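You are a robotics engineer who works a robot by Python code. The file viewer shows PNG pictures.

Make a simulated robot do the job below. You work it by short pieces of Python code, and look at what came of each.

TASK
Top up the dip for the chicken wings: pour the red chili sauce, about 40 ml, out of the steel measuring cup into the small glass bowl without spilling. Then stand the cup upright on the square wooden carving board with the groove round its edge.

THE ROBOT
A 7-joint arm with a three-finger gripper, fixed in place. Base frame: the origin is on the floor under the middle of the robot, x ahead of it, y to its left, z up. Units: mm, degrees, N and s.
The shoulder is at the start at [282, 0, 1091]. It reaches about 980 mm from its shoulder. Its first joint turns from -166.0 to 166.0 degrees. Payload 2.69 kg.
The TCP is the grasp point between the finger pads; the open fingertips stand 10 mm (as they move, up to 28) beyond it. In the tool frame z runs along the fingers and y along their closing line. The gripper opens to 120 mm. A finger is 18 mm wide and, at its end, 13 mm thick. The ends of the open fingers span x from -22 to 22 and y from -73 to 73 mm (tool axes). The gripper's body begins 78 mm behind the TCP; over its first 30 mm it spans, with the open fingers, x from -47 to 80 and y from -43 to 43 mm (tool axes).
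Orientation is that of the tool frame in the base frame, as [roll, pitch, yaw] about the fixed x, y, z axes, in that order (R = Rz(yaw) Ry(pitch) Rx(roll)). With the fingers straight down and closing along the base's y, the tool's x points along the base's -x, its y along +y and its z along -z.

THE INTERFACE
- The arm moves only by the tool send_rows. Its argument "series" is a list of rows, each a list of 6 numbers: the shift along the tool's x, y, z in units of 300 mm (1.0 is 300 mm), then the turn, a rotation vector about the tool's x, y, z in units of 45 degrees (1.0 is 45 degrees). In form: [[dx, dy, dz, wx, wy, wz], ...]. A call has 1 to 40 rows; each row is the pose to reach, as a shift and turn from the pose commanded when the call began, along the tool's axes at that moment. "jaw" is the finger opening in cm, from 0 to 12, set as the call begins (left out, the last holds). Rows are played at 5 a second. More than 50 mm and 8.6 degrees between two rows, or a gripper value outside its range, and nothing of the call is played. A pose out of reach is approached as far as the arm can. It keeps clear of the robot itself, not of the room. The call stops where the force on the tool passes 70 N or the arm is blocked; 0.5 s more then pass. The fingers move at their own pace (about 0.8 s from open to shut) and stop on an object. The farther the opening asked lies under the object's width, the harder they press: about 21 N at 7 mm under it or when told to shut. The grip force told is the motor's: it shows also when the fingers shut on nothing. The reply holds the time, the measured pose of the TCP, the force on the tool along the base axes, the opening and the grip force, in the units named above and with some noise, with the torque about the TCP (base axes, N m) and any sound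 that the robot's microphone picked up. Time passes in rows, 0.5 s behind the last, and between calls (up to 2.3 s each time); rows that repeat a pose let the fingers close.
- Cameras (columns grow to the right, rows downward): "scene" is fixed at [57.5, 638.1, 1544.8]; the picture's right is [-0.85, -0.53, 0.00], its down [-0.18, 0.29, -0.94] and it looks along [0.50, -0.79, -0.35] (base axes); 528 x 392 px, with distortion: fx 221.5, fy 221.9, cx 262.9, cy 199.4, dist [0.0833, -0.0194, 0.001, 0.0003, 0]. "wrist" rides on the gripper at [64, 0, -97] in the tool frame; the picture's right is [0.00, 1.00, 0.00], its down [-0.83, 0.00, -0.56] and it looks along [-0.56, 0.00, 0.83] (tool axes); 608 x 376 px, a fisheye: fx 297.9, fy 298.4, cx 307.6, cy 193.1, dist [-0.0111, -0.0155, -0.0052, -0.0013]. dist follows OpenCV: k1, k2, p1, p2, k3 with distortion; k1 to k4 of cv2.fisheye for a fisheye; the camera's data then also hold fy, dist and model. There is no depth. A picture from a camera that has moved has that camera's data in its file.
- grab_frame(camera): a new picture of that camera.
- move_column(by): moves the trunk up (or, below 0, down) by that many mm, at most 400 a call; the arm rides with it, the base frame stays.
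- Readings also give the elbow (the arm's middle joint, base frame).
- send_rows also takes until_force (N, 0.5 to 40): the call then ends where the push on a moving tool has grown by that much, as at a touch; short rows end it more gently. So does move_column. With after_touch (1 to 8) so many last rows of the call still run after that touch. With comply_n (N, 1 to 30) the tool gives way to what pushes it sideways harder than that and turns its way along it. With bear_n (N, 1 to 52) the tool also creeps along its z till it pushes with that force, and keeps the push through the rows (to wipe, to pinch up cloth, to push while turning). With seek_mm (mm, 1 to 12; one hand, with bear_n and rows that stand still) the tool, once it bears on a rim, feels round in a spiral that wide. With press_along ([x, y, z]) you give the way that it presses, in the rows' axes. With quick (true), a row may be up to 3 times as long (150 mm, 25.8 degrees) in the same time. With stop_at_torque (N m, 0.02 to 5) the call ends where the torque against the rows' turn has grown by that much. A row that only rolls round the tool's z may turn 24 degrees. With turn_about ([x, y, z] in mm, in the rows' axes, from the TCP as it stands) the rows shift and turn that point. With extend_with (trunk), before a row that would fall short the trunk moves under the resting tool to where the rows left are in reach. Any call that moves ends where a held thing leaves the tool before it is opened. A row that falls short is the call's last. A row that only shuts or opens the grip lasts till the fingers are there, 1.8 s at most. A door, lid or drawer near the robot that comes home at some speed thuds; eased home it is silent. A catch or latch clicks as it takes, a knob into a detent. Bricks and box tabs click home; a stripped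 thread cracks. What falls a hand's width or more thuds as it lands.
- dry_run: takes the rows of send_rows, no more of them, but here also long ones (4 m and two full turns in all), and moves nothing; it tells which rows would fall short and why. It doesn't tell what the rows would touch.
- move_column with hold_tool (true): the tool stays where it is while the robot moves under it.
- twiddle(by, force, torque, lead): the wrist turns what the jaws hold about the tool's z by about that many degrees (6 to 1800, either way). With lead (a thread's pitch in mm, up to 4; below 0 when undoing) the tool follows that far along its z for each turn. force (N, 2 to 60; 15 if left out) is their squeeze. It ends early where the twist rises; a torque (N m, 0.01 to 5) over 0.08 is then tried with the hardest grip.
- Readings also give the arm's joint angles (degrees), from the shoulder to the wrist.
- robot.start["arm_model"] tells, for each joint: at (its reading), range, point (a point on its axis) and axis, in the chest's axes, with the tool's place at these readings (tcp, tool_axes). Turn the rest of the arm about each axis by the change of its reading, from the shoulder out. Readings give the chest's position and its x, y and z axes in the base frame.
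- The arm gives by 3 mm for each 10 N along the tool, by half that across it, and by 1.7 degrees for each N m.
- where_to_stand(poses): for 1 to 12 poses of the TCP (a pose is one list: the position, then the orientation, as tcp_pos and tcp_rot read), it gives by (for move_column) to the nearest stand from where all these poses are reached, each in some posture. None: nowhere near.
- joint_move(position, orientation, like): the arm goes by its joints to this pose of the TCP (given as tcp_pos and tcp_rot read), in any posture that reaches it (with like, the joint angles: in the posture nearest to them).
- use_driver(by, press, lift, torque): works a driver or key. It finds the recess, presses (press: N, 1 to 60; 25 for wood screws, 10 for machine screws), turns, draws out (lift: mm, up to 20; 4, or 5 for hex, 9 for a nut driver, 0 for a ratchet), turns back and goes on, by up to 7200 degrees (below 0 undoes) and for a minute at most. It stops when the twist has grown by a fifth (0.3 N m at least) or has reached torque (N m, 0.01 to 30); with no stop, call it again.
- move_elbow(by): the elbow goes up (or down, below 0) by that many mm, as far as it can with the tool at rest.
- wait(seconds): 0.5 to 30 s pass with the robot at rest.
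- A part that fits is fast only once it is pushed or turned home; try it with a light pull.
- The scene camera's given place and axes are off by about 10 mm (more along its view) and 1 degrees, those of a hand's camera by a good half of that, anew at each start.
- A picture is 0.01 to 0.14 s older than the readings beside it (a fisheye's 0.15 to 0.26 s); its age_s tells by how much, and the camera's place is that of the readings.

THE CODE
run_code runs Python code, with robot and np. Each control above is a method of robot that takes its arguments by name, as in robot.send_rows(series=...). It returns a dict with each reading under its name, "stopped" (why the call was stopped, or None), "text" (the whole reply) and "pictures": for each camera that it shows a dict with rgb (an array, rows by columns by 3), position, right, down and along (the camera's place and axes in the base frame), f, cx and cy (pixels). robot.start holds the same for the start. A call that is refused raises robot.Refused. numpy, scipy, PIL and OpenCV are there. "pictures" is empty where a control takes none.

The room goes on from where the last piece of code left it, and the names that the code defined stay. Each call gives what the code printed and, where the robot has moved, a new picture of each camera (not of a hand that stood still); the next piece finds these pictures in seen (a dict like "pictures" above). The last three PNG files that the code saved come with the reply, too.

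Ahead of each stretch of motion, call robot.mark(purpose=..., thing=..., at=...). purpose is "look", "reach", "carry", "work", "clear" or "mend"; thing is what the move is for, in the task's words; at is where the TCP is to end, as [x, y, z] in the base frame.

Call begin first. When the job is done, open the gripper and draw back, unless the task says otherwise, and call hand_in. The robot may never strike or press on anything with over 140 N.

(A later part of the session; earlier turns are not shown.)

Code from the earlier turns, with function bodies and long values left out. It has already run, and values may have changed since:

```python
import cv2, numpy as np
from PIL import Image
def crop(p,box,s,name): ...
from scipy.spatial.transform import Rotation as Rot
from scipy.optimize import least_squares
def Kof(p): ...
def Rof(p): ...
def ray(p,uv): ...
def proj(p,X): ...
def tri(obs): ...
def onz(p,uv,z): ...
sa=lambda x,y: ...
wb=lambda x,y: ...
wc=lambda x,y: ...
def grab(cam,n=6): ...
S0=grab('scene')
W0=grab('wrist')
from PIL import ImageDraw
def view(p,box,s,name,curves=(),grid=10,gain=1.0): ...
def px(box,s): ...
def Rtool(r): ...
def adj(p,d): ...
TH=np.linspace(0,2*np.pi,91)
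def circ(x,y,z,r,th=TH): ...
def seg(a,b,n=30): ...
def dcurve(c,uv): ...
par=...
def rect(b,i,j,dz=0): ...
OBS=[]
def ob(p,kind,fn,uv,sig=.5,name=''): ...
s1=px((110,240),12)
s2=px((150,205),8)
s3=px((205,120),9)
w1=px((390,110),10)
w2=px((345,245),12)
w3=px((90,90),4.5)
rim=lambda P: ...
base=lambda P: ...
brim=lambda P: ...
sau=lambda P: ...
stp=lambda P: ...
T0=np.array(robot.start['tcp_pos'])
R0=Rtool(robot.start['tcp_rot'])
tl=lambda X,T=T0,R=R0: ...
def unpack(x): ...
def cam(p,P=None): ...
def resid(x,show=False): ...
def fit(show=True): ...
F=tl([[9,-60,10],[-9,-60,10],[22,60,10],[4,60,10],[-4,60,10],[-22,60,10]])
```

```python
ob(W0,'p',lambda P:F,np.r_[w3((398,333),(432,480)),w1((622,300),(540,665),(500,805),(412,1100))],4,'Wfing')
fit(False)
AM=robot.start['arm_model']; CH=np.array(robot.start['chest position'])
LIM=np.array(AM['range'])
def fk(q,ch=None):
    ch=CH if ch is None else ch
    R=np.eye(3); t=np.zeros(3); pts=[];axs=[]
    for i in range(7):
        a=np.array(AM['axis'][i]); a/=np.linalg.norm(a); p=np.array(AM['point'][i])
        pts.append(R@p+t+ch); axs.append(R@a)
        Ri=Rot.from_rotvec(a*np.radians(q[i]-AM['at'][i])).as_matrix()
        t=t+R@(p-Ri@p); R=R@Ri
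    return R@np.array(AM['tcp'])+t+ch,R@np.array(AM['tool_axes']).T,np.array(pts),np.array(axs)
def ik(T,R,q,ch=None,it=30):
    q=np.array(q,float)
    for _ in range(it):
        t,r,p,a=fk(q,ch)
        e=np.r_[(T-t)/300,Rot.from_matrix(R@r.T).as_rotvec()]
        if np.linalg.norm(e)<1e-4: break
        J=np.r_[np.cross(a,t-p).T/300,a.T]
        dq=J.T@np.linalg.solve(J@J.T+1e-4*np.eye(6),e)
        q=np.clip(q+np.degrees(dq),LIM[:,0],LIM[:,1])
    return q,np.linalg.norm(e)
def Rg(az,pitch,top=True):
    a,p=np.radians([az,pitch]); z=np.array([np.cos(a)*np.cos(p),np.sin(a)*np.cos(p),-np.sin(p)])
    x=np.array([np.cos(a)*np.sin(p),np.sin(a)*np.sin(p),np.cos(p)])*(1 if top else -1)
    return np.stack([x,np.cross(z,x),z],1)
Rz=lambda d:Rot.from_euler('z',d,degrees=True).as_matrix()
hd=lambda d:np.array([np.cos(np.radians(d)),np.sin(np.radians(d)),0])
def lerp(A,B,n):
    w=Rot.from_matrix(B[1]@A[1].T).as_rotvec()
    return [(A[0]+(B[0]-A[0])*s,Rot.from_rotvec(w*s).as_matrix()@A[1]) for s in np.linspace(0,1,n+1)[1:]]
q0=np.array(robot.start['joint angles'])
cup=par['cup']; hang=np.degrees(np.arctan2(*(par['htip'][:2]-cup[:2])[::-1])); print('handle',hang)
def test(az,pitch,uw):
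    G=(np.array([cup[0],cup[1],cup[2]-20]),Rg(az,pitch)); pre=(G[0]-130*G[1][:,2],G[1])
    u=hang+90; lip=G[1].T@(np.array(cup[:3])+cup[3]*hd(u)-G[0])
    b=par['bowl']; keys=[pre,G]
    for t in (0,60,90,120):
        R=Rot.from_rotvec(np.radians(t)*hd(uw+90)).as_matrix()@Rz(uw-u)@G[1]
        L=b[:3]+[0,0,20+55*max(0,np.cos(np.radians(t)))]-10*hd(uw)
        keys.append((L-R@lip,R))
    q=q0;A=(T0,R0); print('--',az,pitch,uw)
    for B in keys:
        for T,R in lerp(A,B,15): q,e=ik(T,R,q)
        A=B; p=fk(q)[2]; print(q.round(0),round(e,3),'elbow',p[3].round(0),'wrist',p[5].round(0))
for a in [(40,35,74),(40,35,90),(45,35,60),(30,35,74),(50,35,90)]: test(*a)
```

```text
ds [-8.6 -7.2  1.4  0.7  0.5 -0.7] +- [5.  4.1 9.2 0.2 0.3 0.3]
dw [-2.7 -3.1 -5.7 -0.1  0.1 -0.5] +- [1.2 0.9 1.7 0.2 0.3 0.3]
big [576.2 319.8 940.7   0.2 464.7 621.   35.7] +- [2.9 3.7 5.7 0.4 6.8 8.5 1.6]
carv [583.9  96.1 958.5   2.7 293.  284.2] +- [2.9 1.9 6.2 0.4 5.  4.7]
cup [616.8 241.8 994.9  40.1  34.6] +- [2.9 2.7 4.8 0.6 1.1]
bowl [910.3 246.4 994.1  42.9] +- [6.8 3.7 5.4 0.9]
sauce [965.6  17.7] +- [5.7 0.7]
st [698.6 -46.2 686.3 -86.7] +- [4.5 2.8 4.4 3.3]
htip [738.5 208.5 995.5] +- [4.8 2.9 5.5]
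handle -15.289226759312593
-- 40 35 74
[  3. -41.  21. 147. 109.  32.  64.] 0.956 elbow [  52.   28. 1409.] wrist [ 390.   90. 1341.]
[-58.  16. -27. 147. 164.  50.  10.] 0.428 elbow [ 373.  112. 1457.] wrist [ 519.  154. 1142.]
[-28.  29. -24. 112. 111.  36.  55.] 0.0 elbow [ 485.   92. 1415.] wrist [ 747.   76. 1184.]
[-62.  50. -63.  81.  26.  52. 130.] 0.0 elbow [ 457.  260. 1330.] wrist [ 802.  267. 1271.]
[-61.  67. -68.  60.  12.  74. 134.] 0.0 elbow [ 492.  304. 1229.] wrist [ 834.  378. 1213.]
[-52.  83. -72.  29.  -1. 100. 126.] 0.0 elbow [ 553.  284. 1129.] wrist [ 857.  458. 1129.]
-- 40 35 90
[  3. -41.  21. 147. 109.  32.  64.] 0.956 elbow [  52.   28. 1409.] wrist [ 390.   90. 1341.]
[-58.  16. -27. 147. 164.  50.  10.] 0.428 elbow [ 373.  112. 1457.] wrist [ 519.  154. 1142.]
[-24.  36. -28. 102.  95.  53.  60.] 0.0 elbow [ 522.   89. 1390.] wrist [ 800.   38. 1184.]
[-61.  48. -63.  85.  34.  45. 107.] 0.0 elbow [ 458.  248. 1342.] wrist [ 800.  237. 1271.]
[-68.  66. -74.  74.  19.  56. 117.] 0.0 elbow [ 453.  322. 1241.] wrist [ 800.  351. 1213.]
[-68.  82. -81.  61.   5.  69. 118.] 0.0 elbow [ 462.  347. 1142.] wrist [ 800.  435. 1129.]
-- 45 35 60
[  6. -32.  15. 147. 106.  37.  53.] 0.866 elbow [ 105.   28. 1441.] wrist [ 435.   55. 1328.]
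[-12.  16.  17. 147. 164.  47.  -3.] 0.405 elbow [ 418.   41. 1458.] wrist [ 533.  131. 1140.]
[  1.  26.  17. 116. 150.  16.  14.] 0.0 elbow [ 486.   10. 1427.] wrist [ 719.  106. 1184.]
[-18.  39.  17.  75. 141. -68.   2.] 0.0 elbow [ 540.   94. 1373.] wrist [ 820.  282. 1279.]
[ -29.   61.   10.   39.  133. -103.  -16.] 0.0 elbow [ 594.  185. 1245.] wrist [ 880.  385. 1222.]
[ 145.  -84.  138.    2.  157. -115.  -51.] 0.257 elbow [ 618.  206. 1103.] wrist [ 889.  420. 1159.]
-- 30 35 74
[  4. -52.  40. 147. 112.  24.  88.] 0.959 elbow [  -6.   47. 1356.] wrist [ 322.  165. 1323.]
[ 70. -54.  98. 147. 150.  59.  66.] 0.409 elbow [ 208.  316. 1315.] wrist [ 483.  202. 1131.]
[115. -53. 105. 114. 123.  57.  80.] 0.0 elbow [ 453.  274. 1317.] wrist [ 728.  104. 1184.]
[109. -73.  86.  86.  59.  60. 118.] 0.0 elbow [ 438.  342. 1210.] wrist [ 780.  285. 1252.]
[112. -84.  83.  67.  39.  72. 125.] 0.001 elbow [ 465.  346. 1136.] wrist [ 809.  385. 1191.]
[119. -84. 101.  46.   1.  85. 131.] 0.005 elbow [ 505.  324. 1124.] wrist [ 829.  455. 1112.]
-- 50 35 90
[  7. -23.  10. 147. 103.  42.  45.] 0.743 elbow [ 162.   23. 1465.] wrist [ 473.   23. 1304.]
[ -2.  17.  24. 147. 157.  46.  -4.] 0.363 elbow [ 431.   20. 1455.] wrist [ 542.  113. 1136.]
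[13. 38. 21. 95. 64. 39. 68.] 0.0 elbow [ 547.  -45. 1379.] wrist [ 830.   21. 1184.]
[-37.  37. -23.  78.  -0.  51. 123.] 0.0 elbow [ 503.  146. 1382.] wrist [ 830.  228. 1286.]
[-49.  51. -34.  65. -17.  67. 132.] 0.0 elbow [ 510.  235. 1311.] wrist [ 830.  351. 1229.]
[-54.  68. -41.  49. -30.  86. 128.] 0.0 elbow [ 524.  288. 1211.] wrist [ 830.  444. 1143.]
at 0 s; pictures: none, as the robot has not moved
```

```python
def rows(poses,C):
    return [list(map(float,np.r_[C[1].T@(T-C[0])/300,np.degrees(Rot.from_matrix(C[1].T@R).as_rotvec())/45])) for T,R in poses]
cup=par['cup']
def test(az,pitch,u,uw,dry=False):
    G=(np.array([cup[0],cup[1],cup[2]-18]),Rg(az,pitch)); pre=(G[0]-120*G[1][:,2],G[1])
    lip=G[1].T@(np.array(cup[:3])+cup[3]*hd(u)-G[0])
    b=par['bowl']; keys=[pre,G,(G[0]+[0,0,90],G[1])]
    for t in (0,60,90,120):
        R=Rot.from_rotvec(np.radians(t)*hd(uw+90)).as_matrix()@Rz(uw-u)@G[1]
        L=b[:3]+[0,0,20+55*max(0,np.cos(np.radians(t)))]-10*hd(uw)
        keys.append((L-R@lip,R))
    q=q0;A=(T0,R0); print('--',az,pitch,uw); al=[]
    for B in keys:
        for T,R in lerp(A,B,15): q,e=ik(T,R,q)
        al+=lerp(A,B,5)
        A=B; p=fk(q)[2]; print(q.round(0),round(e,3),'elbow',p[3].round(0),'wrist',p[5].round(0))
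    if dry: print(robot.dry_run(series=rows(al,(T0,R0)))['text'])
for a in [(-80,38,-95,-95),(-80,38,-95,-75),(-65,38,-90,-80)]: test(*a,dry=True)
Sc=cam(S0)
for z in (800,830,860): print(onz(Sc,[(301,368),(305,315),(248,346),(341,301)],z).round(0))
view(S0,(220,110,440,392),4,'a.png',grid=20)
```

```text
-- -80 38 -95
[-37.  46.  38.  85. -45. 110. -16.] 0.0 elbow [ 509.  204. 1340.] wrist [ 568.  518. 1196.]
[-28.  45.  37. 103. -49.  95. -11.] 0.0 elbow [ 533.  162. 1347.] wrist [ 585.  424. 1122.]
[-26.  36.  39. 100. -46. 103. -19.] 0.0 elbow [ 499.  136. 1390.] wrist [ 585.  424. 1212.]
[-52.  94.  36.   2. -99. 115. -99.] 0.093 elbow [ 507.  320. 1035.] wrist [ 736.  584. 1035.]
[146. -36. 147.  66. 164. -68. 108.] 1.148 elbow [ 508.  129. 1387.] wrist [ 856.  168. 1381.]
[159. -21. 147.  84. 164. -66.  93.] 1.857 elbow [ 451.   44. 1444.] wrist [ 793.  -22. 1411.]
[ -5.  42.  -1.  93.  90.  61. 172.] 0.759 elbow [ 570.   24. 1358.] wrist [ 844.   42. 1141.]
would fall short: row 20, 21, 22 (row 20: joint 6 at its end (1 is at the shoulder); short by 36.0 mm and 0.0 degrees; another posture of the arm reaches the last pose; with extend_with the robot looks for a place from which the rows are in reach)
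-- -80 38 -75
[-37.  46.  38.  85. -45. 110. -16.] 0.0 elbow [ 509.  204. 1340.] wrist [ 568.  518. 1196.]
[-28.  45.  37. 103. -49.  95. -11.] 0.0 elbow [ 533.  162. 1347.] wrist [ 585.  424. 1122.]
[-26.  36.  39. 100. -46. 103. -19.] 0.0 elbow [ 499.  136. 1390.] wrist [ 585.  424. 1212.]
[-28.  60.  32.  51. -75.  98. -63.] 0.0 elbow [ 586.  188. 1256.] wrist [ 804.  455. 1196.]
[  6.  53.  61.  67. -44.  68. -66.] 0.0 elbow [ 608.    2. 1311.] wrist [ 861.  243. 1295.]
[ 23.  65.  75.  73. -30.  56. -76.] 0.0 elbow [ 627. -104. 1250.] wrist [ 894.  121. 1233.]
[ 32.  83.  88.  74. -19.  54. -88.] 0.0 elbow [ 633. -172. 1135.] wrist [ 918.   32. 1141.]
every row is in reach
-- -65 38 -80
[-38.  41.  42.  97. -51. 104. -20.] 0.0 elbow [ 486.  191. 1368.] wrist [ 498.  496. 1196.]
[-29.  42.  38. 111. -58.  91. -16.] 0.0 elbow [ 518.  158. 1364.] wrist [ 538.  410. 1122.]
[-26.  32.  42. 108. -53.  96. -25.] 0.0 elbow [ 479.  126. 1408.] wrist [ 538.  410. 1212.]
[-27.  58.  33.  56. -77.  94. -64.] 0.0 elbow [ 585.  178. 1270.] wrist [ 795.  448. 1196.]
[  9.  49.  60.  76. -48.  56. -61.] 0.0 elbow [ 593.  -15. 1332.] wrist [ 832.  237. 1285.]
[ 28.  62.  75.  85. -37.  39. -70.] 0.0 elbow [ 610. -130. 1267.] wrist [ 853.  118. 1222.]
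[ 38.  85.  90.  88. -29.  35. -83.] 0.0 elbow [ 614. -209. 1125.] wrist [ 868.   32. 1131.]
every row is in reach
[[ 226.  134.  800.]
 [ 289.  -62.  800.]
 [ 409.  168.  800.]
 [ 184. -220.  800.]]
[[ 220.  154.  830.]
 [ 280.  -34.  830.]
 [ 396.  187.  830.]
 [ 180. -186.  830.]]
[[ 213.  174.  860.]
 [ 271.   -6.  860.]
 [ 382.  206.  860.]
 [ 175. -151.  860.]]
at 0 s; pictures: scene, wrist, a.png
```

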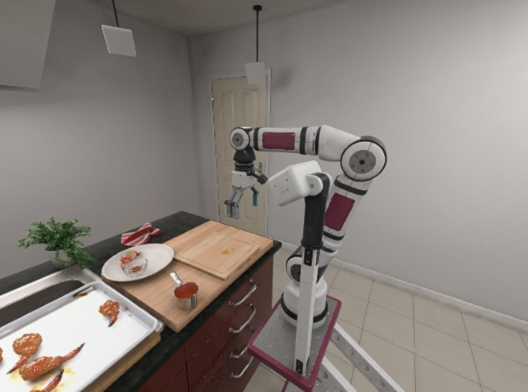

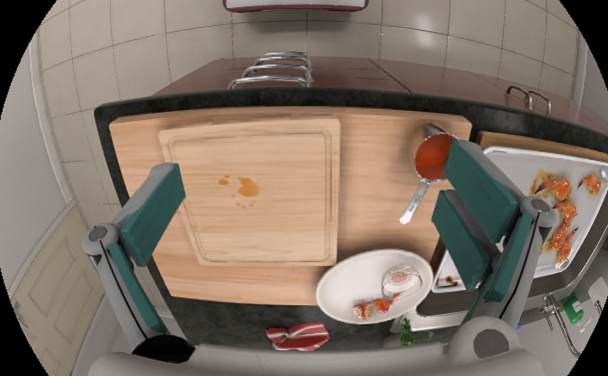

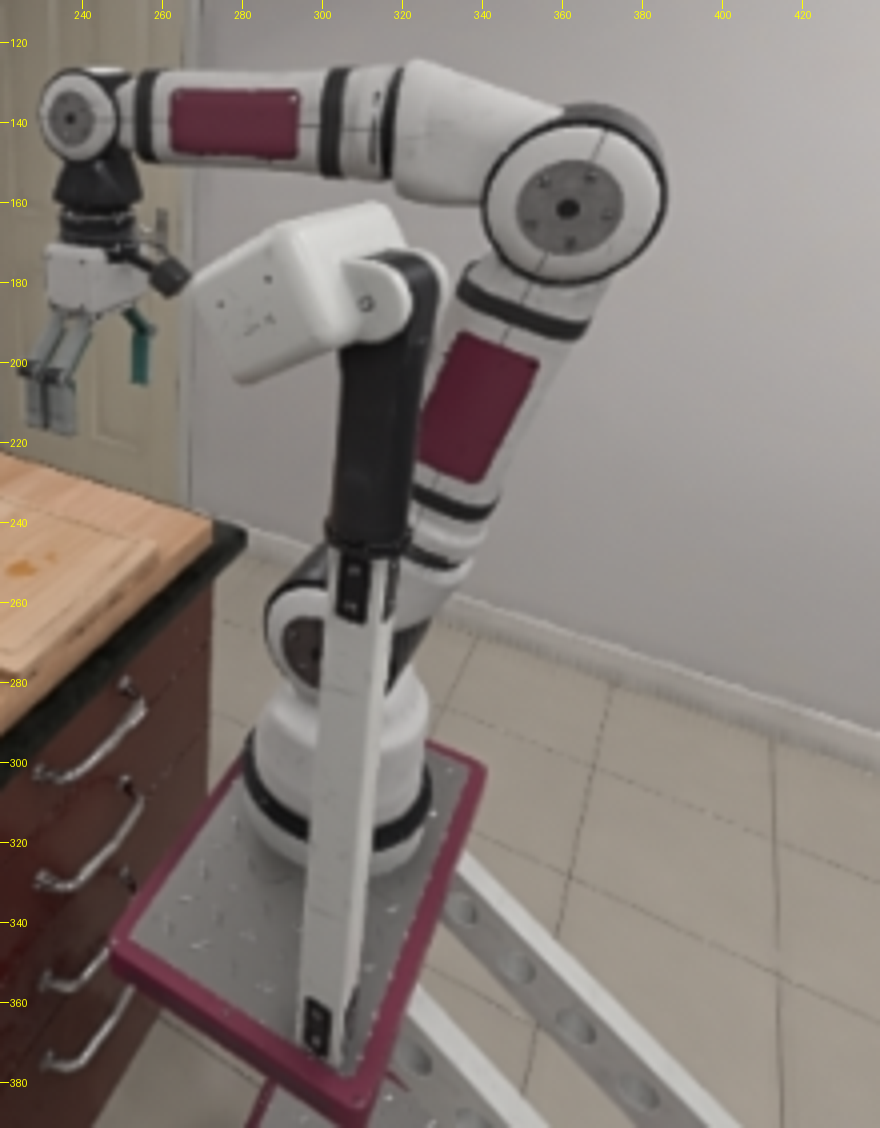

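```python
CMD=(T0.copy(),R0.copy())
def ss(n): s=np.linspace(0,1,n+1)[1:]; return s*s*(3-2*s)
def bez(P,s):
    P=[np.array(p,float) for p in P]
    while len(P)>1: P=[a+(b-a)*s for a,b in zip(P[:-1],P[1:])]
    return P[0]
def slerp(A,B,s): return Rot.from_rotvec(Rot.from_matrix(B@A.T).as_rotvec()*s).as_matrix()@A
def go(poses,**k):
    global CMD,last
    last=robot.send_rows(series=rows(poses,CMD),**k)
    M=(np.array(last['tcp_pos']),Rtool(last['tcp_rot']))
    print(last['text']); print('aim',poses[-1][0].round(1),'err',(M[0]-poses[-1][0]).round(1),np.degrees(Rot.from_matrix(M[1]@poses[-1][1].T).as_rotvec()).round(2))
    CMD=poses[-1] if last['stopped'] is None else M
    return last
AZ,PI=-75,38
RG=Rg(AZ,PI); G=np.array([cup[0],cup[1],cup[2]-18]); pre=G-120*RG[:,2]
path=[(bez([T0,T0+[30,150,-10],pre-70*RG[:,2]+[0,-25,20],pre],s),slerp(R0,RG,s)) for s in ss(24)]
print(np.array([p[0] for p in path]).round(0)[::3])
d=robot.dry_run(series=rows(path,CMD))['text']; print(d)
if 'every row' in d:
    robot.mark(purpose='reach',thing='steel measuring cup',at=pre.tolist())
    go(path)
```

```text
[[ 506.   54. 1259.]
 [ 512.   85. 1255.]
 [ 525.  144. 1239.]
 [ 542.  215. 1205.]
 [ 561.  279. 1159.]
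 [ 576.  321. 1111.]
 [ 586.  336. 1074.]
 [ 591.  335. 1055.]]
every row is in reach
time: 5.9
tcp_pos: [592.6, 333.0, 1053.0]
tcp_rot: [179.7, -51.9, -74.9]
wrist_force: [-0.4, -0.1, 0.0]
moment: [0.02, 0.05, 0.03]
gripper_width: 119.9
grasp_force: 0.1
joint angles: [-41.1, 42.1, 33.5, 88.6, -44.6, 106.1, -19.9]
elbow: [485.6, 205.9, 1358.9]
joints allow a turn about the tool's z of: [210.0, -160.0]
trunk travel left (down, up): [-387.0, 199.0]
chest position: [283.1, 1.4, 1087.5]
chest axes: [[1.0, 0.0, -0.0008], [0.0, 1.0, -0.001], [0.0008, 0.001, 1.0]]
aim [ 592.3  333.1 1050.8] err [ 0.3 -0.1  2.2] [ 0.05  0.2  -0.14]
at 6 s; pictures: scene, wrist
```

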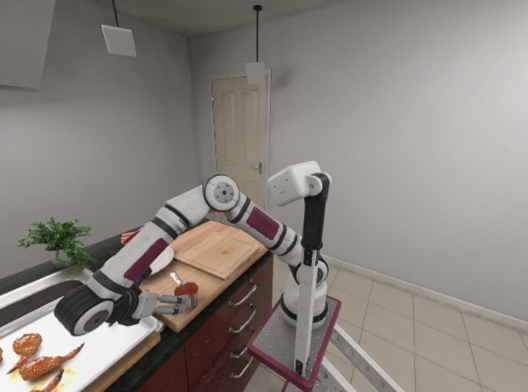

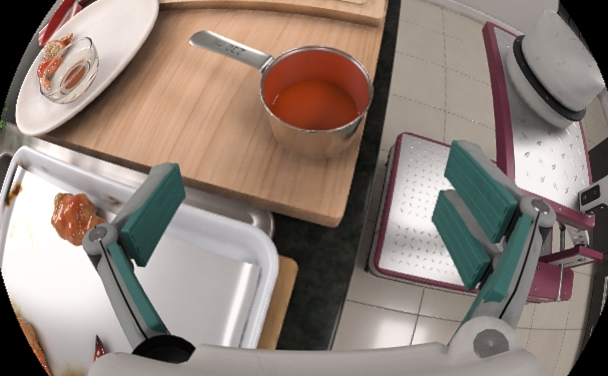

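```python
W1=grab('wrist'); S1=grab('scene'); W1['id']='v_1'; par['v_1']=np.zeros(6)
print({k:v for k,v in W1.items() if k!='rgb'})
T1=np.array(last['tcp_pos']);R1=Rtool(last['tcp_rot']); print(R1.T@(W1['position']-T1),R0.T@(W0['position']-T0))
cv=[(rim(par)[::3],'cyan'),(base(par)[::3],'lime'),(brim(par)[::3],'blue'),(sau(par)[::5],'lime'),([par['htip'],rect(par['big'],0,0),rect(par['carv'],0,0)],'red')]
view(cam(W1),(250,35,390,175),8,'a.png',cv)
view(cam(W1),(20,20,120,120),11,'b.png',cv)
view(cam(W1),(130,0,420,250),4,'c.png',cv,grid=20)
```

```text
{'position': array([ 584.4,  368.4, 1164.2]), 'right': array([-0.9651, -0.2617,  0.0059]), 'down': array([-0.2504,  0.9165, -0.3119]), 'along': array([ 0.0762, -0.3026, -0.9501]), 'f': 297.9, 'cx': 307.6, 'cy': 193.1, 'fy': 298.4, 'dist': array([-0.0111, -0.0155, -0.0052, -0.0013]), 'model': 'fisheye', 'age_s': 0.227, 'id': 'v_1'}
[ 65.10021506  -0.79607735 -97.19654449] [ 61.3  -0.  -97.4]
at 6 s; pictures: a.png, b.png, c.png
```

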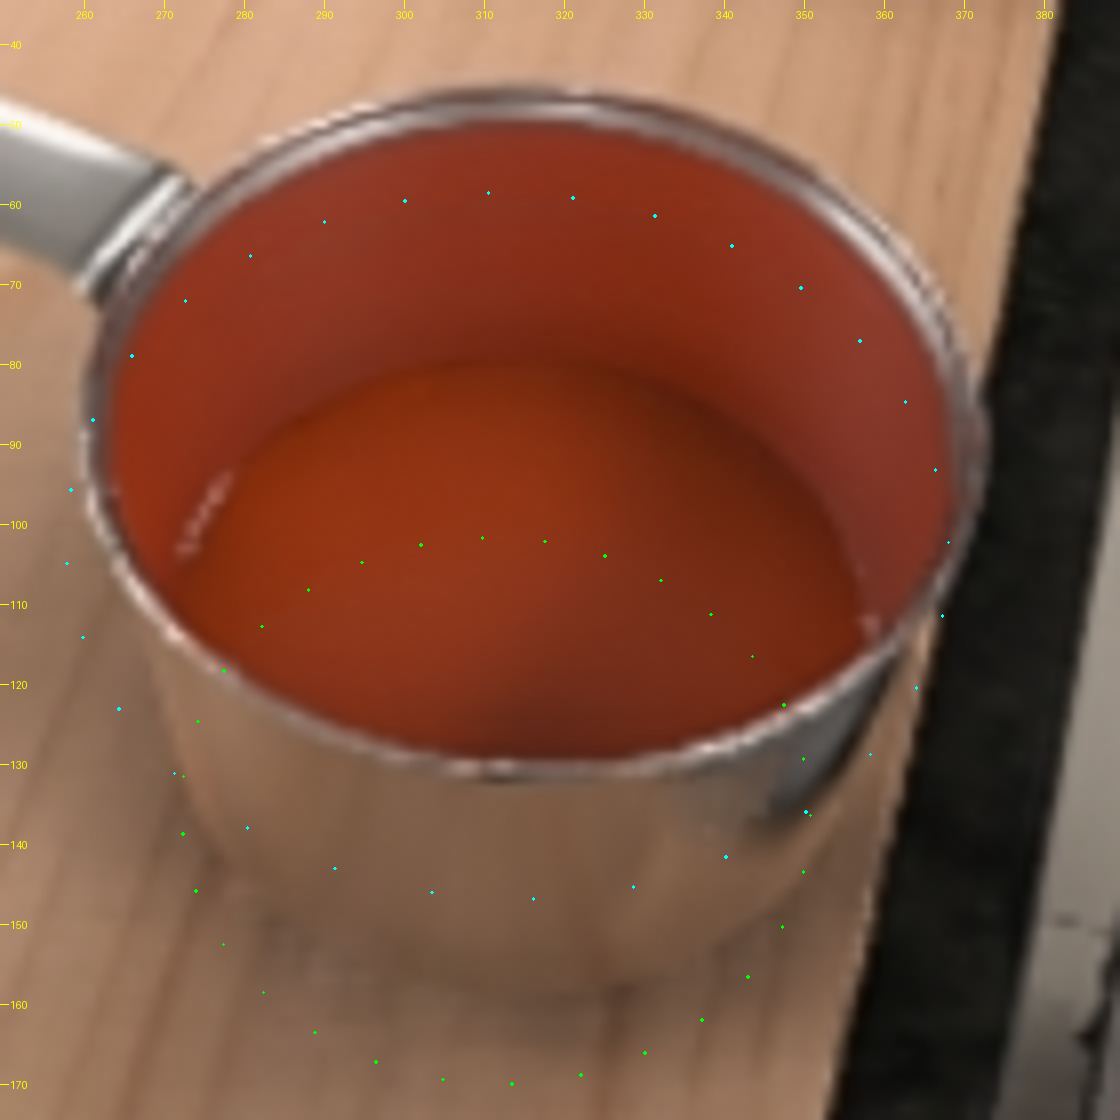

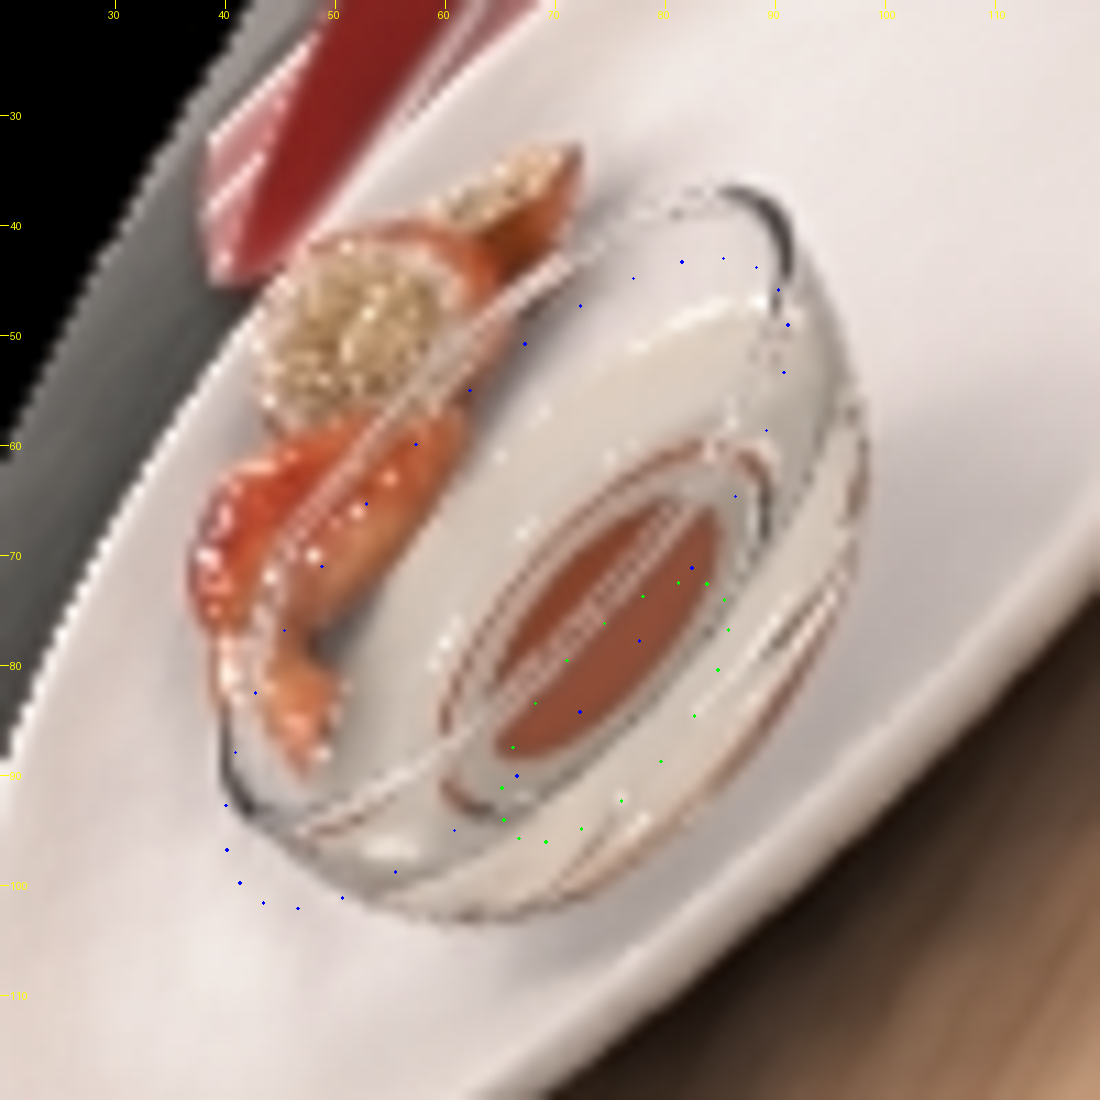

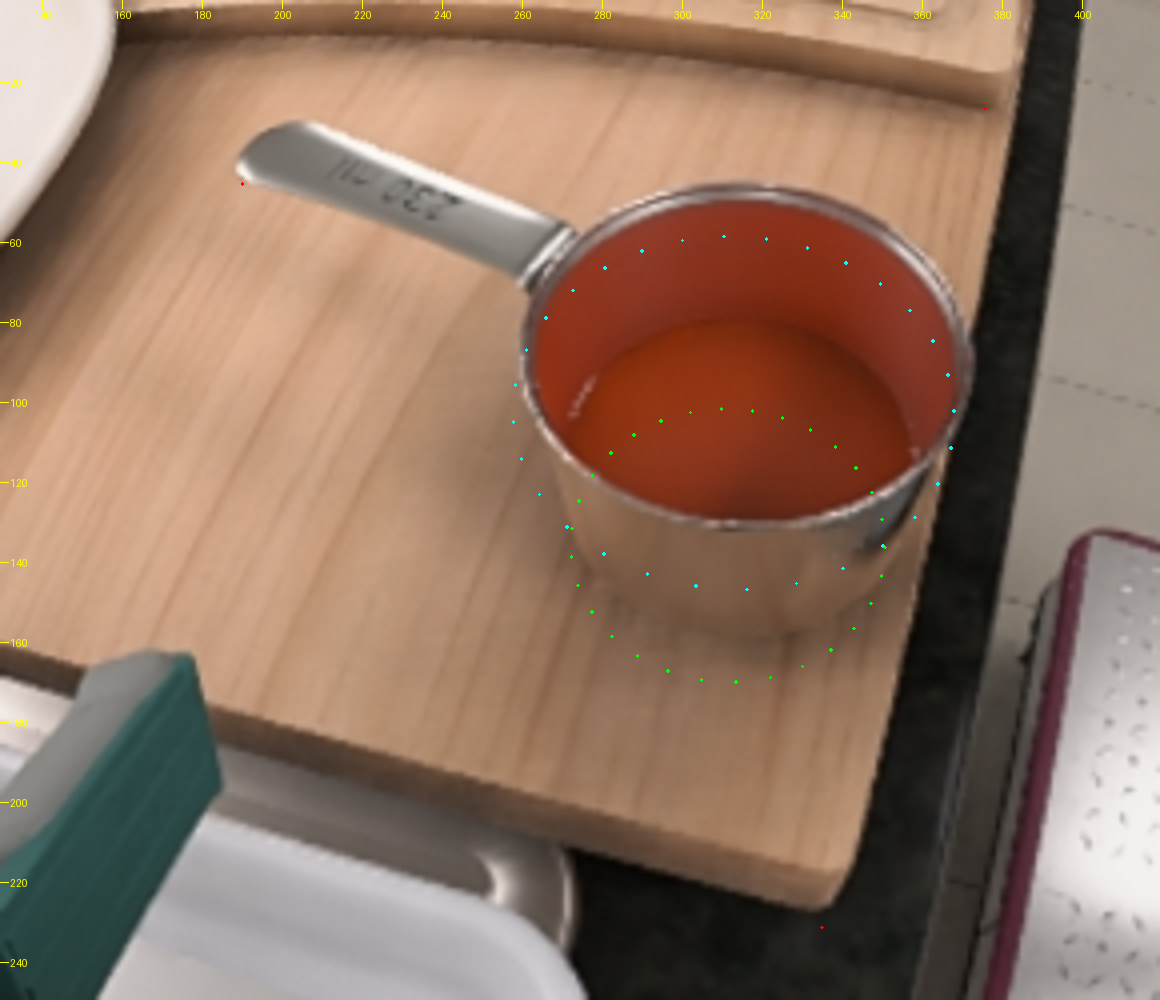

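```python
print((R0.T@Rof(W0)).round(4)); print((R1.T@Rof(W1)).round(4))
for i in range(3):
    g=robot.grab_frame(camera='wrist'); print({k:g[k] for k in g if k not in('pictures','text')}, g['pictures']['wrist']['position'])
print(last['pictures']['wrist']['position'],seen['wrist']['position'])
print(fk(last['joint angles'],np.array(last['chest position']))[0])
a1=px((250,35),8); b1=px((20,20),11); c1=px((130,0),4)
ob(W1,'c',rim,a1((88,440),(95,380),(250,165),(365,114),(520,93),(660,110),(790,165),(900,255),(965,360),(982,450),(955,570),(880,660),(800,713),(700,752),(560,773),(460,767),(320,733),(175,632),(120,560)),.5,'W1rim')
ob(W1,'c',base,a1((215,850),(300,930),(420,980),(540,995),(660,975),(760,915)),1.5,'W1base')
par['liq']=np.array([960,35.]); liq=lambda P:circ(P['cup'][0],P['cup'][1],*P['liq'])
ob(W1,'c',liq,a1((175,570),(230,480),(320,410),(420,370),(520,360),(630,375),(740,425),(820,510),(865,610)),1,'W1liq')
ob(W0,'c',liq,w1((300,558),(380,570),(460,555),(530,515),(570,470)),1,'W0liq')
ob(W1,'c',brim,b1((730,192),(775,205),(790,255),(675,208),(560,270),(470,335),(380,425),(280,555),(228,700),(224,760),(250,812),(310,822),(440,745),(560,638),(660,540)),.7,'W1bowl')
ob(W1,'c',sau,b1((660,497),(600,535),(540,600),(497,680)),1,'W1sauce')
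ob(W1,'p',lambda P:[P['htip'],rect(P['big'],0,0),rect(P['big'],0,0,-P['big'][6]),rect(P['carv'],0,0),rect(P['carv'],0,0,P['big'][2]-P['carv'][2])],c1((252,141),(853,880),(830,915),(1014,76),(1002,111)),1,'W1pts')
ob(W1,'c',lambda P:seg(rect(P['big'],0,0),rect(P['big'],1,0)),c1((250,712),(500,780),(780,857),(30,652)),.7,'W1left')
ob(W1,'c',lambda P:seg(rect(P['big'],0,0),rect(P['big'],0,1)),a1((1058,10),(1000,310),(915,730),(835,1100)),.7,'W1near')
ob(W1,'c',lambda P:seg(rect(P['carv'],0,0),rect(P['carv'],1,0)),c1((300,5),(600,20),(850,50)),.7,'W1carvtop')
ob(W1,'c',lambda P:seg(rect(P['carv'],0,0,P['big'][2]-P['carv'][2]),rect(P['carv'],1,0,P['big'][2]-P['carv'][2])),c1((300,36),(600,48),(850,82)),.7,'W1carvbot')
import time; t=time.time(); fit(); print(time.time()-t)
```

```text
[[ 0.0053 -0.8323 -0.5543]
 [ 1.      0.0043  0.0031]
 [-0.0002 -0.5543  0.8323]]
[[ 0.0054 -0.8317 -0.5552]
 [ 1.      0.0059  0.0009]
 [ 0.0026 -0.5552  0.8318]]
{'stopped': None, 'taken': ''} [ 584.4  368.4 1164.2]
{'stopped': None, 'taken': ''} [ 584.4  368.4 1164.2]
{'stopped': None, 'taken': ''} [ 584.4  368.4 1164.2]
Traceback (most recent call last):
  File "code10", line 5, in <module>
    print(last['pictures']['wrist']['position'],seen['wrist']['position'])
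          ~~~~~~~~~~~~~~~~^^^^^^^^^
KeyError: 'wrist'
at 6 s; pictures: none, as the robot has not moved
```

```python
print(fk(last['joint angles'],np.array(last['chest position']))[0], seen['wrist']['position'])
W0['id']='v_0'; par['v_0']=np.zeros(6)
def resid(x,show=False):
    P=unpack(x); r=[P['ds']/[7,7,12,.7,.7,.7],P['dw']/[4,4,6,.45,.45,.45]]
    for k in P:
        if k.startswith('v_'): r.append(P[k]/[1.5,1.5,1.5,.12,.12,.12])
    cache={}
    for p,kind,fn,uv,sig,name in OBS:
        if id(p) not in cache: cache[id(p)]=cam(p,P)
        c=proj(cache[id(p)],fn(P))
        e=(c-uv).ravel() if kind=='p' else dcurve(c,uv)
        if show: print(name,e.round(1))
        r.append(e/sig)
    return np.concatenate(r)
a1=px((250,35),8); b1=px((20,20),11); c1=px((130,0),4)
ob(W1,'c',rim,a1((88,440),(95,380),(250,165),(365,114),(520,93),(660,110),(790,165),(900,255),(965,360),(982,450),(955,570),(880,660),(800,713),(700,752),(560,773),(460,767),(320,733),(175,632),(120,560)),.5,'W1rim')
ob(W1,'c',base,a1((215,850),(300,930),(420,980),(540,995),(660,975),(760,915)),1.5,'W1base')
par['liq']=np.array([960,35.]); liq=lambda P:circ(P['cup'][0],P['cup'][1],*P['liq'])
ob(W1,'c',liq,a1((175,570),(230,480),(320,410),(420,370),(520,360),(630,375),(740,425),(820,510),(865,610)),1,'W1liq')
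ob(W0,'c',liq,w1((300,558),(380,570),(460,555),(530,515),(570,470)),1,'W0liq')
ob(W1,'c',brim,b1((730,192),(775,205),(790,255),(675,208),(560,270),(470,335),(380,425),(280,555),(228,700),(224,760),(250,812),(310,822),(440,745),(560,638),(660,540)),.7,'W1bowl')
ob(W1,'c',sau,b1((660,497),(600,535),(540,600),(497,680)),1,'W1sauce')
ob(W1,'p',lambda P:[P['htip'],rect(P['big'],0,0),rect(P['big'],0,0,-P['big'][6]),rect(P['carv'],0,0),rect(P['carv'],0,0,P['big'][2]-P['carv'][2])],c1((252,141),(853,880),(830,915),(1014,76),(1002,111)),1,'W1pts')
ob(W1,'c',lambda P:seg(rect(P['big'],0,0),rect(P['big'],1,0)),c1((250,712),(500,780),(780,857),(30,652)),.7,'W1left')
ob(W1,'c',lambda P:seg(rect(P['big'],0,0),rect(P['big'],0,1)),a1((1058,10),(1000,310),(915,730),(835,1100)),.7,'W1near')
ob(W1,'c',lambda P:seg(rect(P['carv'],0,0),rect(P['carv'],1,0)),c1((300,5),(600,20),(850,50)),.7,'W1carvtop')
ob(W1,'c',lambda P:seg(rect(P['carv'],0,0,P['big'][2]-P['carv'][2]),rect(P['carv'],1,0,P['big'][2]-P['carv'][2])),c1((300,36),(600,48),(850,82)),.7,'W1carvbot')
import time; t=time.time(); fit(); print(time.time()-t)
```

```text
[ 591.80934819  332.50002209 1054.59681759] [ 584.4  368.4 1164.2]
Sbig [ 0.  -0.4  0.4  0.6  0.1 -0.6  0.   0.1  0.2  0.1]
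Wbig [ 0.2 -0.6  0.6  0.1 -0.4 -0.   0.2  0.2  0.4  0.5]
Sfar [-0.2 -0.4]
Wfar [ 0.  -0.2]
Sleft [-1.6 -0.8]
Wleft [0.1 0.  0.1]
Scarv [-1.2  0.  -0.4  0.  -0.3 -0.1]
Wcarv [-0.6 -2.6 -0.4 -1.2  0.2  0.8  0.3 -0.9]
Sst [-0.2  0.3  0.1  0.1]
Wst [-0.1 -0.   0.   0. ]
Srim [-0.1  0.2 -0.4 -0.3  0.1  0.3  0.  -0.  -0.  -0.  -0.3 -0.4]
Wrim [-0.2  0.2  0.1  0.1 -0.3 -0.1  0.1  0.1  0.3  0.5  0.2  0.1]
Sbase [-0.4 -0.   0.5  0.9]
Wbase [-0.4 -0.2  0.1 -0.8]
Wbowl [-0.1  0.2  0.9  0.8 -0.7 -0.   0.8  0.5 -0.2 -0.3 -0.2]
Sbowl [ 0.6  0.5 -0.3  0.7  0.7]
Wsauce [-0.4  0.6  0.4 -0.4 -0.3 -0.3]
Ssauce [-0.6  0.2  0.6  0.1 -0.1 -0.2]
Sh [-0.2 -0. ]
Wh [-0.  -0.3]
Sfing [-0.   0.  -0.1 -0.4]
Sj6 [-2.7]
Wfing [ 0.2 -1.6  0.5 -0.7 -0.2 -1.3 -0.7 -2.  -0.6 -1.4 -0.6 -1. ]
W1rim [ 0.  -0.4  0.   0.1 -0.   0.  -0.3 -0.3  0.1  0.3  0.5 -0.  -0.3 -0.5 -0.3 -0.3  0.4  0.1  0.3]
W1base [ 0.9  0.4 -0.2 -0.1  0.3 -0.1]
W1liq [ 0.8  0.2 -0.2 -0.1 -0.2  0.   0.1 -0.6 -0.5]
W0liq [-0.4 -0.4  0.2  0.7  0.7]
W1bowl [-0.2  0.2 -0.1 -0.9 -1.1 -0.5 -0.1  0.8  0.3  0.2 -0.1  0.  -0.6 -0.4  0.6]
W1sauce [0.8 0.6 0.4 0.2]
W1pts [-0.2 -0.2 -0.4 -0.8  0.4 -0.1 -2.3  0.7 -1.4  0.4]
W1left [ 0.3  0.6  0.2 -0.5]
W1near [ 0.  -0.2  0.   0.3]
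W1carvtop [ 0.2 -1.2 -0.6]
W1carvbot [0.2 0.2 0.2]
ds [-12.   -8.4  20.    0.6   0.7  -0.6] +- [4.1 3.6 5.1 0.2 0.3 0.2]
dw [-2.2 -1.4 -4.1  0.   0.2 -0.2] +- [1.5 1.6 1.9 0.2 0.2 0.2]
big [572.4 313.6 954.4  -0.  447.9 600.2  35. ] +- [1.6 1.7 2.9 0.3 4.1 4.7 1.3]
carv [577.3  95.6 967.2   2.8 288.  276.9] +- [1.8 1.4 2.8 0.3 3.3 2.6]
cup [ 613.6  238.3 1003.8   39.1   35.9] +- [1.6 1.3 2.4 0.3 0.6]
bowl [ 900.9  242.3 1001.3   41.5] +- [3.5 1.9 2.7 0.4]
sauce [975.   17.7] +- [2.9 0.6]
st [692.  -42.9 679.8 -82.4] +- [2.7 2.  2.7 2.2]
htip [ 731.7  205.4 1004.2] +- [2.4 1.6 2.7]
v_1 [ 0.5  1.   1.   0.  -0.   0. ] +- [1.4 1.5 1.4 0.1 0.1 0.1]
v_0 [-0.8 -1.2 -1.3 -0.   0.  -0. ] +- [1.4 1.5 1.4 0.1 0.1 0.1]
liq [966.6  35.4] +- [3.1 1. ]
2.5893619060516357
at 6 s; pictures: none, as the robot has not moved
```

```python
cup=par['cup'].copy()
G=np.array([cup[0],cup[1],cup[2]-16])-8*RG[:,2]
CMD=(CMD[0]+[0.2,0,2.0],RG)
A=CMD[0].copy()
robot.mark(purpose='reach',thing='steel measuring cup',at=G.tolist())
go([(A+(G-A)*s,RG) for s in ss(10)])
W2=grab('wrist'); W2['id']='v_2'; par['v_2']=np.zeros(6)
T2=np.array(last['tcp_pos']);R2=Rtool(last['tcp_rot']); print(R2.T@(W2['position']-T2))
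cv=[(rim(par)[::3],'cyan'),(base(par)[::3],'lime'),(liq(par)[::3],'blue'),([par['htip'],rect(par['big'],0,0),rect(par['carv'],0,0)],'red')]
view(cam(W2),(80,40,480,340),3,'a.png',cv,grid=20)
```

```text
time: 8.2
tcp_pos: [612.8, 243.8, 993.1]
tcp_rot: [179.6, -52.0, -74.8]
wrist_force: [0.8, 0.0, -0.3]
moment: [-0.01, 0.0, -0.01]
gripper_width: 119.9
grasp_force: 0.1
joint angles: [-33.4, 39.4, 31.0, 105.7, -47.9, 92.1, -16.6]
elbow: [501.8, 169.1, 1371.9]
joints allow a turn about the tool's z of: [230.0, -170.0]
trunk travel left (down, up): [-387.0, 199.0]
chest position: [283.2, 1.3, 1087.5]
chest axes: [[1.0, 0.0, -0.0009], [0.0, 1.0, -0.0009], [0.0009, 0.0009, 1.0]]
aim [611.9 244.4 992.7] err [ 0.9 -0.6  0.4] [-0.06  0.24 -0.12]
[ 63.32913019  -0.16035125 -97.45309414]
at 8 s; pictures: scene, wrist, a.png
```

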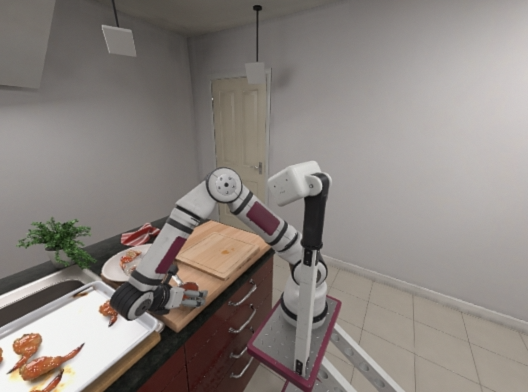

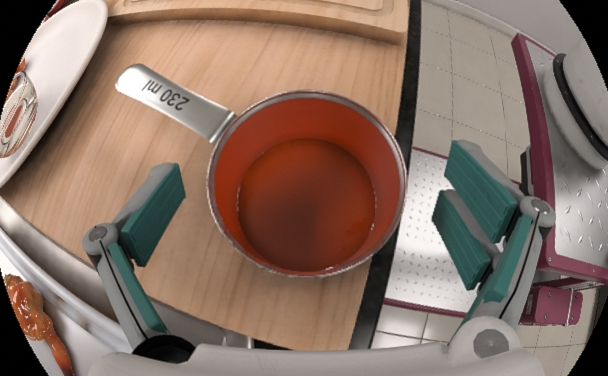

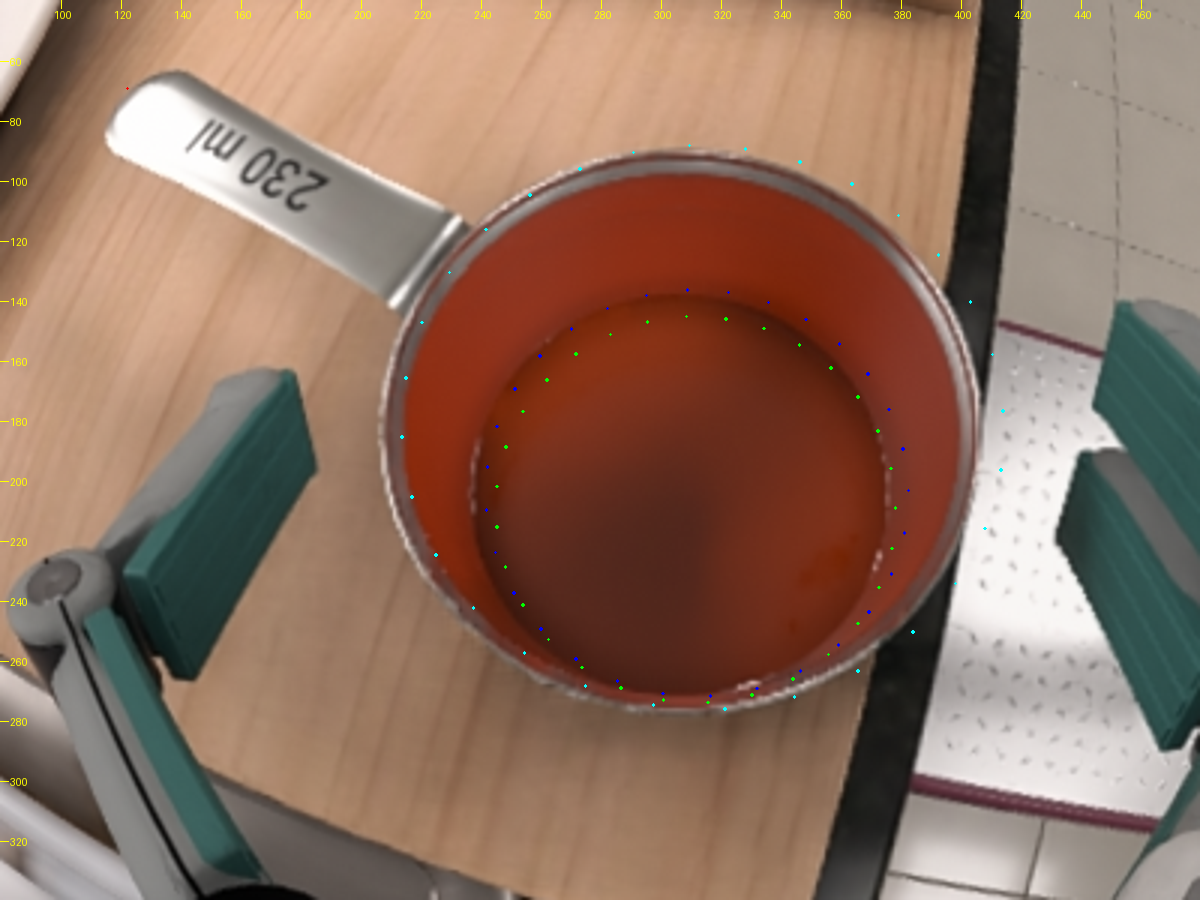

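```python
a2=px((80,40),3)
RIM2=a2((385,430),(392,500),(440,595),(545,682),(690,712),(800,692),(880,645),(945,560),(975,430),(945,305),(870,220),(780,168),(685,154),(600,165),(520,200),(415,315))
ob(W2,'c',rim,RIM2,.6,'W2rim')
ob(W2,'c',liq,a2((474,500),(480,440),(545,342),(620,303),(690,295),(780,325),(850,390),(886,470),(878,560),(750,686),(660,692),(540,645)),1,'W2liq')
ob(W2,'p',lambda P:[P['htip']],a2((124,98)),1.5,'W2h')
ob(W2,'c',lambda P:seg(rect(P['big'],0,0),rect(P['big'],0,1)),a2((980,30),(950,270),(868,680),(818,885)),.7,'W2near')
ob(W2,'c',lambda P:seg(rect(P['big'],0,0),rect(P['big'],1,0)),a2((220,772),(380,840),(520,896)),.7,'W2left')
fit()
print('cup rim centre in tool',R2.T@(par['cup'][:3]-T2),'world',par['cup'][:3]-T2)
view(cam(W2),(0,0,440,200),2.8,'a.png',[(brim(par)[::3],'blue'),(seg(rect(par['carv'],0,0),rect(par['carv'],1,0)),'red'),(seg(rect(par['carv'],0,0,par['big'][2]-par['carv'][2]),rect(par['carv'],1,0,par['big'][2]-par['carv'][2])),'lime')],grid=20)
```

```text
Sbig [ 0.1 -0.4  0.4  0.6  0.2 -0.6  0.1  0.1  0.1  0.1]
Wbig [ 0.1 -0.6  0.5  0.1 -0.5 -0.   0.2  0.2  0.6  0.3]
Sfar [-0.1 -0.3]
Wfar [-0.  -0.1]
Sleft [-1.6 -0.8]
Wleft [-0.  -0.1 -0. ]
Scarv [-1.2  0.1 -0.4  0.  -0.3 -0.1]
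Wcarv [-0.8 -2.6 -0.5 -1.3  0.3  0.6  0.3 -0.8]
Sst [-0.2  0.3  0.1  0.1]
Wst [-0.1 -0.   0.   0. ]
Srim [-0.1  0.2 -0.4 -0.3  0.1  0.3  0.   0.   0.  -0.  -0.2 -0.4]
Wrim [-0.1  0.3  0.2  0.  -0.4 -0.   0.2  0.2  0.3  0.5  0.2  0.2]
Sbase [-0.4 -0.1  0.4  0.8]
Wbase [-0.4 -0.2  0.1 -0.6]
Wbowl [-0.1  0.2  0.9  0.8 -0.8 -0.1  0.8  0.5 -0.1 -0.3 -0.2]
Sbowl [ 0.6  0.5 -0.3  0.7  0.7]
Wsauce [-0.4  0.7  0.4 -0.4 -0.4 -0.3]
Ssauce [-0.6  0.2  0.6  0.1 -0.2 -0.2]
Sh [-0.1  0.1]
Wh [-0.1 -0.5]
Sfing [ 0.  -0.  -0.1 -0.3]
Sj6 [-2.3]
Wfing [ 0.  -2.   0.2 -1.2 -0.1 -1.2 -0.6 -1.9 -0.5 -1.3 -0.6 -0.8]
W1rim [-0.  -0.4  0.   0.  -0.1 -0.1 -0.4 -0.4 -0.   0.2  0.5 -0.1 -0.4 -0.6 -0.5 -0.4  0.3  0.   0.2]
W1base [ 1.1  0.5 -0.3 -0.2  0.2 -0.1]
W1liq [ 1.1  0.4 -0.2 -0.1 -0.2 -0.1  0.  -0.6 -0.3]
W0liq [-0.2 -0.3  0.1  0.6  0.6]
W1bowl [-0.3  0.2 -0.  -1.  -1.1 -0.5 -0.1  0.8  0.4  0.3 -0.1 -0.  -0.6 -0.4  0.6]
W1sauce [0.8 0.6 0.5 0.3]
W1pts [ 0.  -0.1 -0.8 -0.9  0.1 -0.3 -2.3  0.7 -1.5  0.5]
W1left [ 0.1  0.5  0.2 -0.7]
W1near [ 0.  -0.1  0.2  0.7]
W1carvtop [ 0.2 -1.3 -0.6]
W1carvbot [0.3 0.3 0.3]
W2rim [-0.1  0.4 -0.2  0.2 -0.2  0.7  1.  -0.3 -0.9  0.3 -0.2  0.9  0.3  0.1 -0.1 -0.7]
W2liq [-0.4  0.3  0.6  0.6  0.6 -1.1 -1.6  0.1  0.4  0.5 -1.   0.4]
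W2h [-0.8 -0.2]
W2near [-0.  -0.1 -0.8  0.3]
W2left [ 0.8  1.  -1. ]
ds [-10.4  -8.1  16.6   0.7   0.6  -0.6] +- [4.  3.6 4.6 0.2 0.3 0.2]
dw [-1.7 -1.5 -4.  -0.1  0.1 -0.3] +- [1.4 1.4 1.8 0.1 0.1 0.2]
big [573.6 313.9 951.3   0.1 452.8 605.1  35.1] +- [1.4 1.6 2.5 0.2 3.5 4.  1.3]
carv [579.   94.8 964.4   2.9 290.8 279.3] +- [1.7 1.3 2.5 0.3 3.  2.4]
cup [ 614.9  238.6 1001.8   39.3   35.8] +- [1.4 1.2 2.1 0.3 0.6]
bowl [904.5 243.  999.   41.8] +- [3.1 1.8 2.4 0.4]
sauce [972.5  17.8] +- [2.6 0.6]
st [694.9 -44.5 682.6 -84.4] +- [2.4 1.8 2.5 2. ]
htip [ 733.7  205.5 1001.7] +- [2.2 1.4 2.4]
v_1 [-0.7  1.7  1.8  0.1 -0.   0. ] +- [1.1 1.2 1.1 0.1 0.1 0.1]
v_0 [-0.8 -1.2 -1.3 -0.   0.   0. ] +- [1.3 1.4 1.3 0.1 0.1 0.1]
liq [964.7  35.3] +- [2.4 0.4]
v_2 [ 1.4 -0.5 -0.6 -0.1  0.  -0.1] +- [1.1 1.1 1.2 0.1 0.1 0.1]
cup rim centre in tool [10.24119463 -0.63679202 -0.9950159 ] world [ 2.06968    -5.16250281  8.68001254]
at 8 s; pictures: a.png
```

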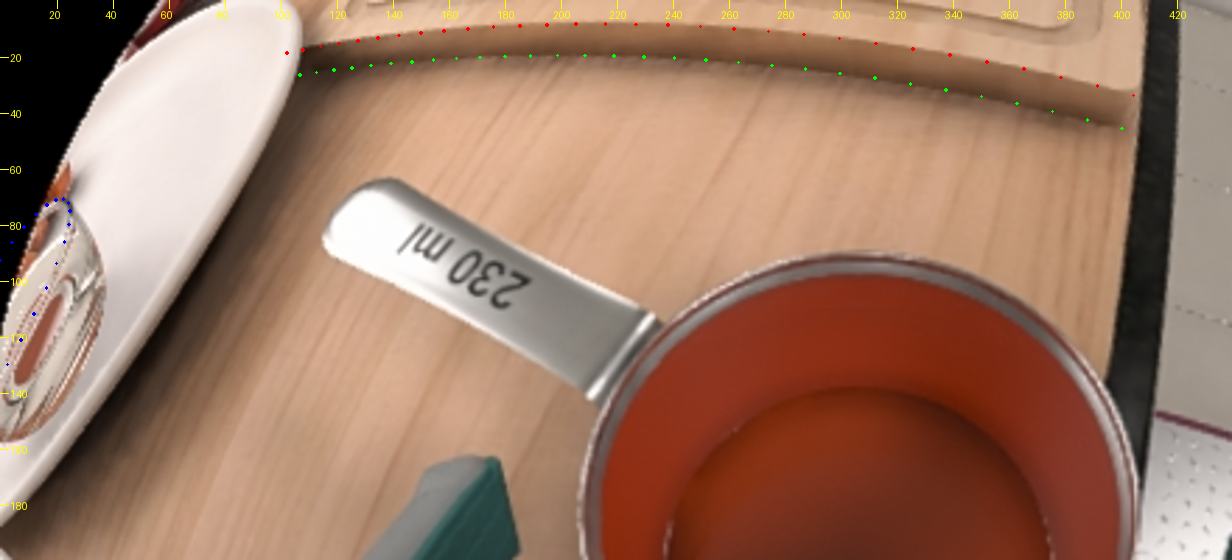

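```python
A=CMD[0].copy(); G=A+[0,0,-3]-1.5*RG[:,1]
robot.mark(purpose='reach',thing='steel measuring cup',at=G.tolist())
go([(A+(G-A)*s,RG) for s in (.5,1)],jaw=8.8)
go([(G,RG)]*3,jaw=6.2)
W3=grab('wrist'); T3=np.array(last['tcp_pos']);R3=Rtool(last['tcp_rot'])
cv=[(rim(par)[::3],'cyan'),(liq(par)[::3],'blue'),([par['htip']],'red')]
view(cam(W3),(80,40,480,340),3,'a.png',cv,grid=20)
view(grab('scene'),(140,255,230,335),10,'b.png')
```

```text
time: 9.0
tcp_pos: [613.7, 245.7, 991.3]
tcp_rot: [179.7, -52.0, -74.8]
wrist_force: [-0.2, 0.9, 0.8]
moment: [0.05, 0.0, 0.0]
gripper_width: 87.9
grasp_force: 0.1
joint angles: [-33.5, 39.9, 30.9, 105.4, -48.1, 92.0, -16.6]
elbow: [501.5, 169.4, 1370.5]
joints allow a turn about the tool's z of: [230.0, -170.0]
trunk travel left (down, up): [-387.0, 199.0]
chest position: [283.2, 1.3, 1087.5]
chest axes: [[1.0, 0.0, -0.0009], [0.0, 1.0, -0.0009], [0.0009, 0.0009, 1.0]]
aim [613.4 244.8 989.7] err [0.3 0.9 1.6] [-0.05  0.18 -0.04]
time: 10.0
tcp_pos: [613.7, 246.1, 991.6]
tcp_rot: [179.6, -52.0, -74.7]
wrist_force: [-0.5, 0.7, 0.6]
mean force: [0.02, 0.45, 0.47]
moment: [0.0, 0.02, 0.02]
gripper_width: 78.0
grasp_force: 20.7
joint angles: [-33.5, 39.9, 30.9, 105.3, -48.1, 92.1, -16.7]
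elbow: [501.5, 169.4, 1370.5]
joints allow a turn about the tool's z of: [230.0, -170.0]
trunk travel left (down, up): [-387.0, 199.0]
chest position: [283.2, 1.3, 1087.5]
chest axes: [[1.0, 0.0, -0.0009], [0.0, 1.0, -0.0009], [0.0009, 0.0009, 1.0]]
aim [613.4 244.8 989.7] err [0.3 1.3 1.9] [-0.06  0.24 -0.02]
at 10 s; pictures: scene, wrist, a.png, b.png
```

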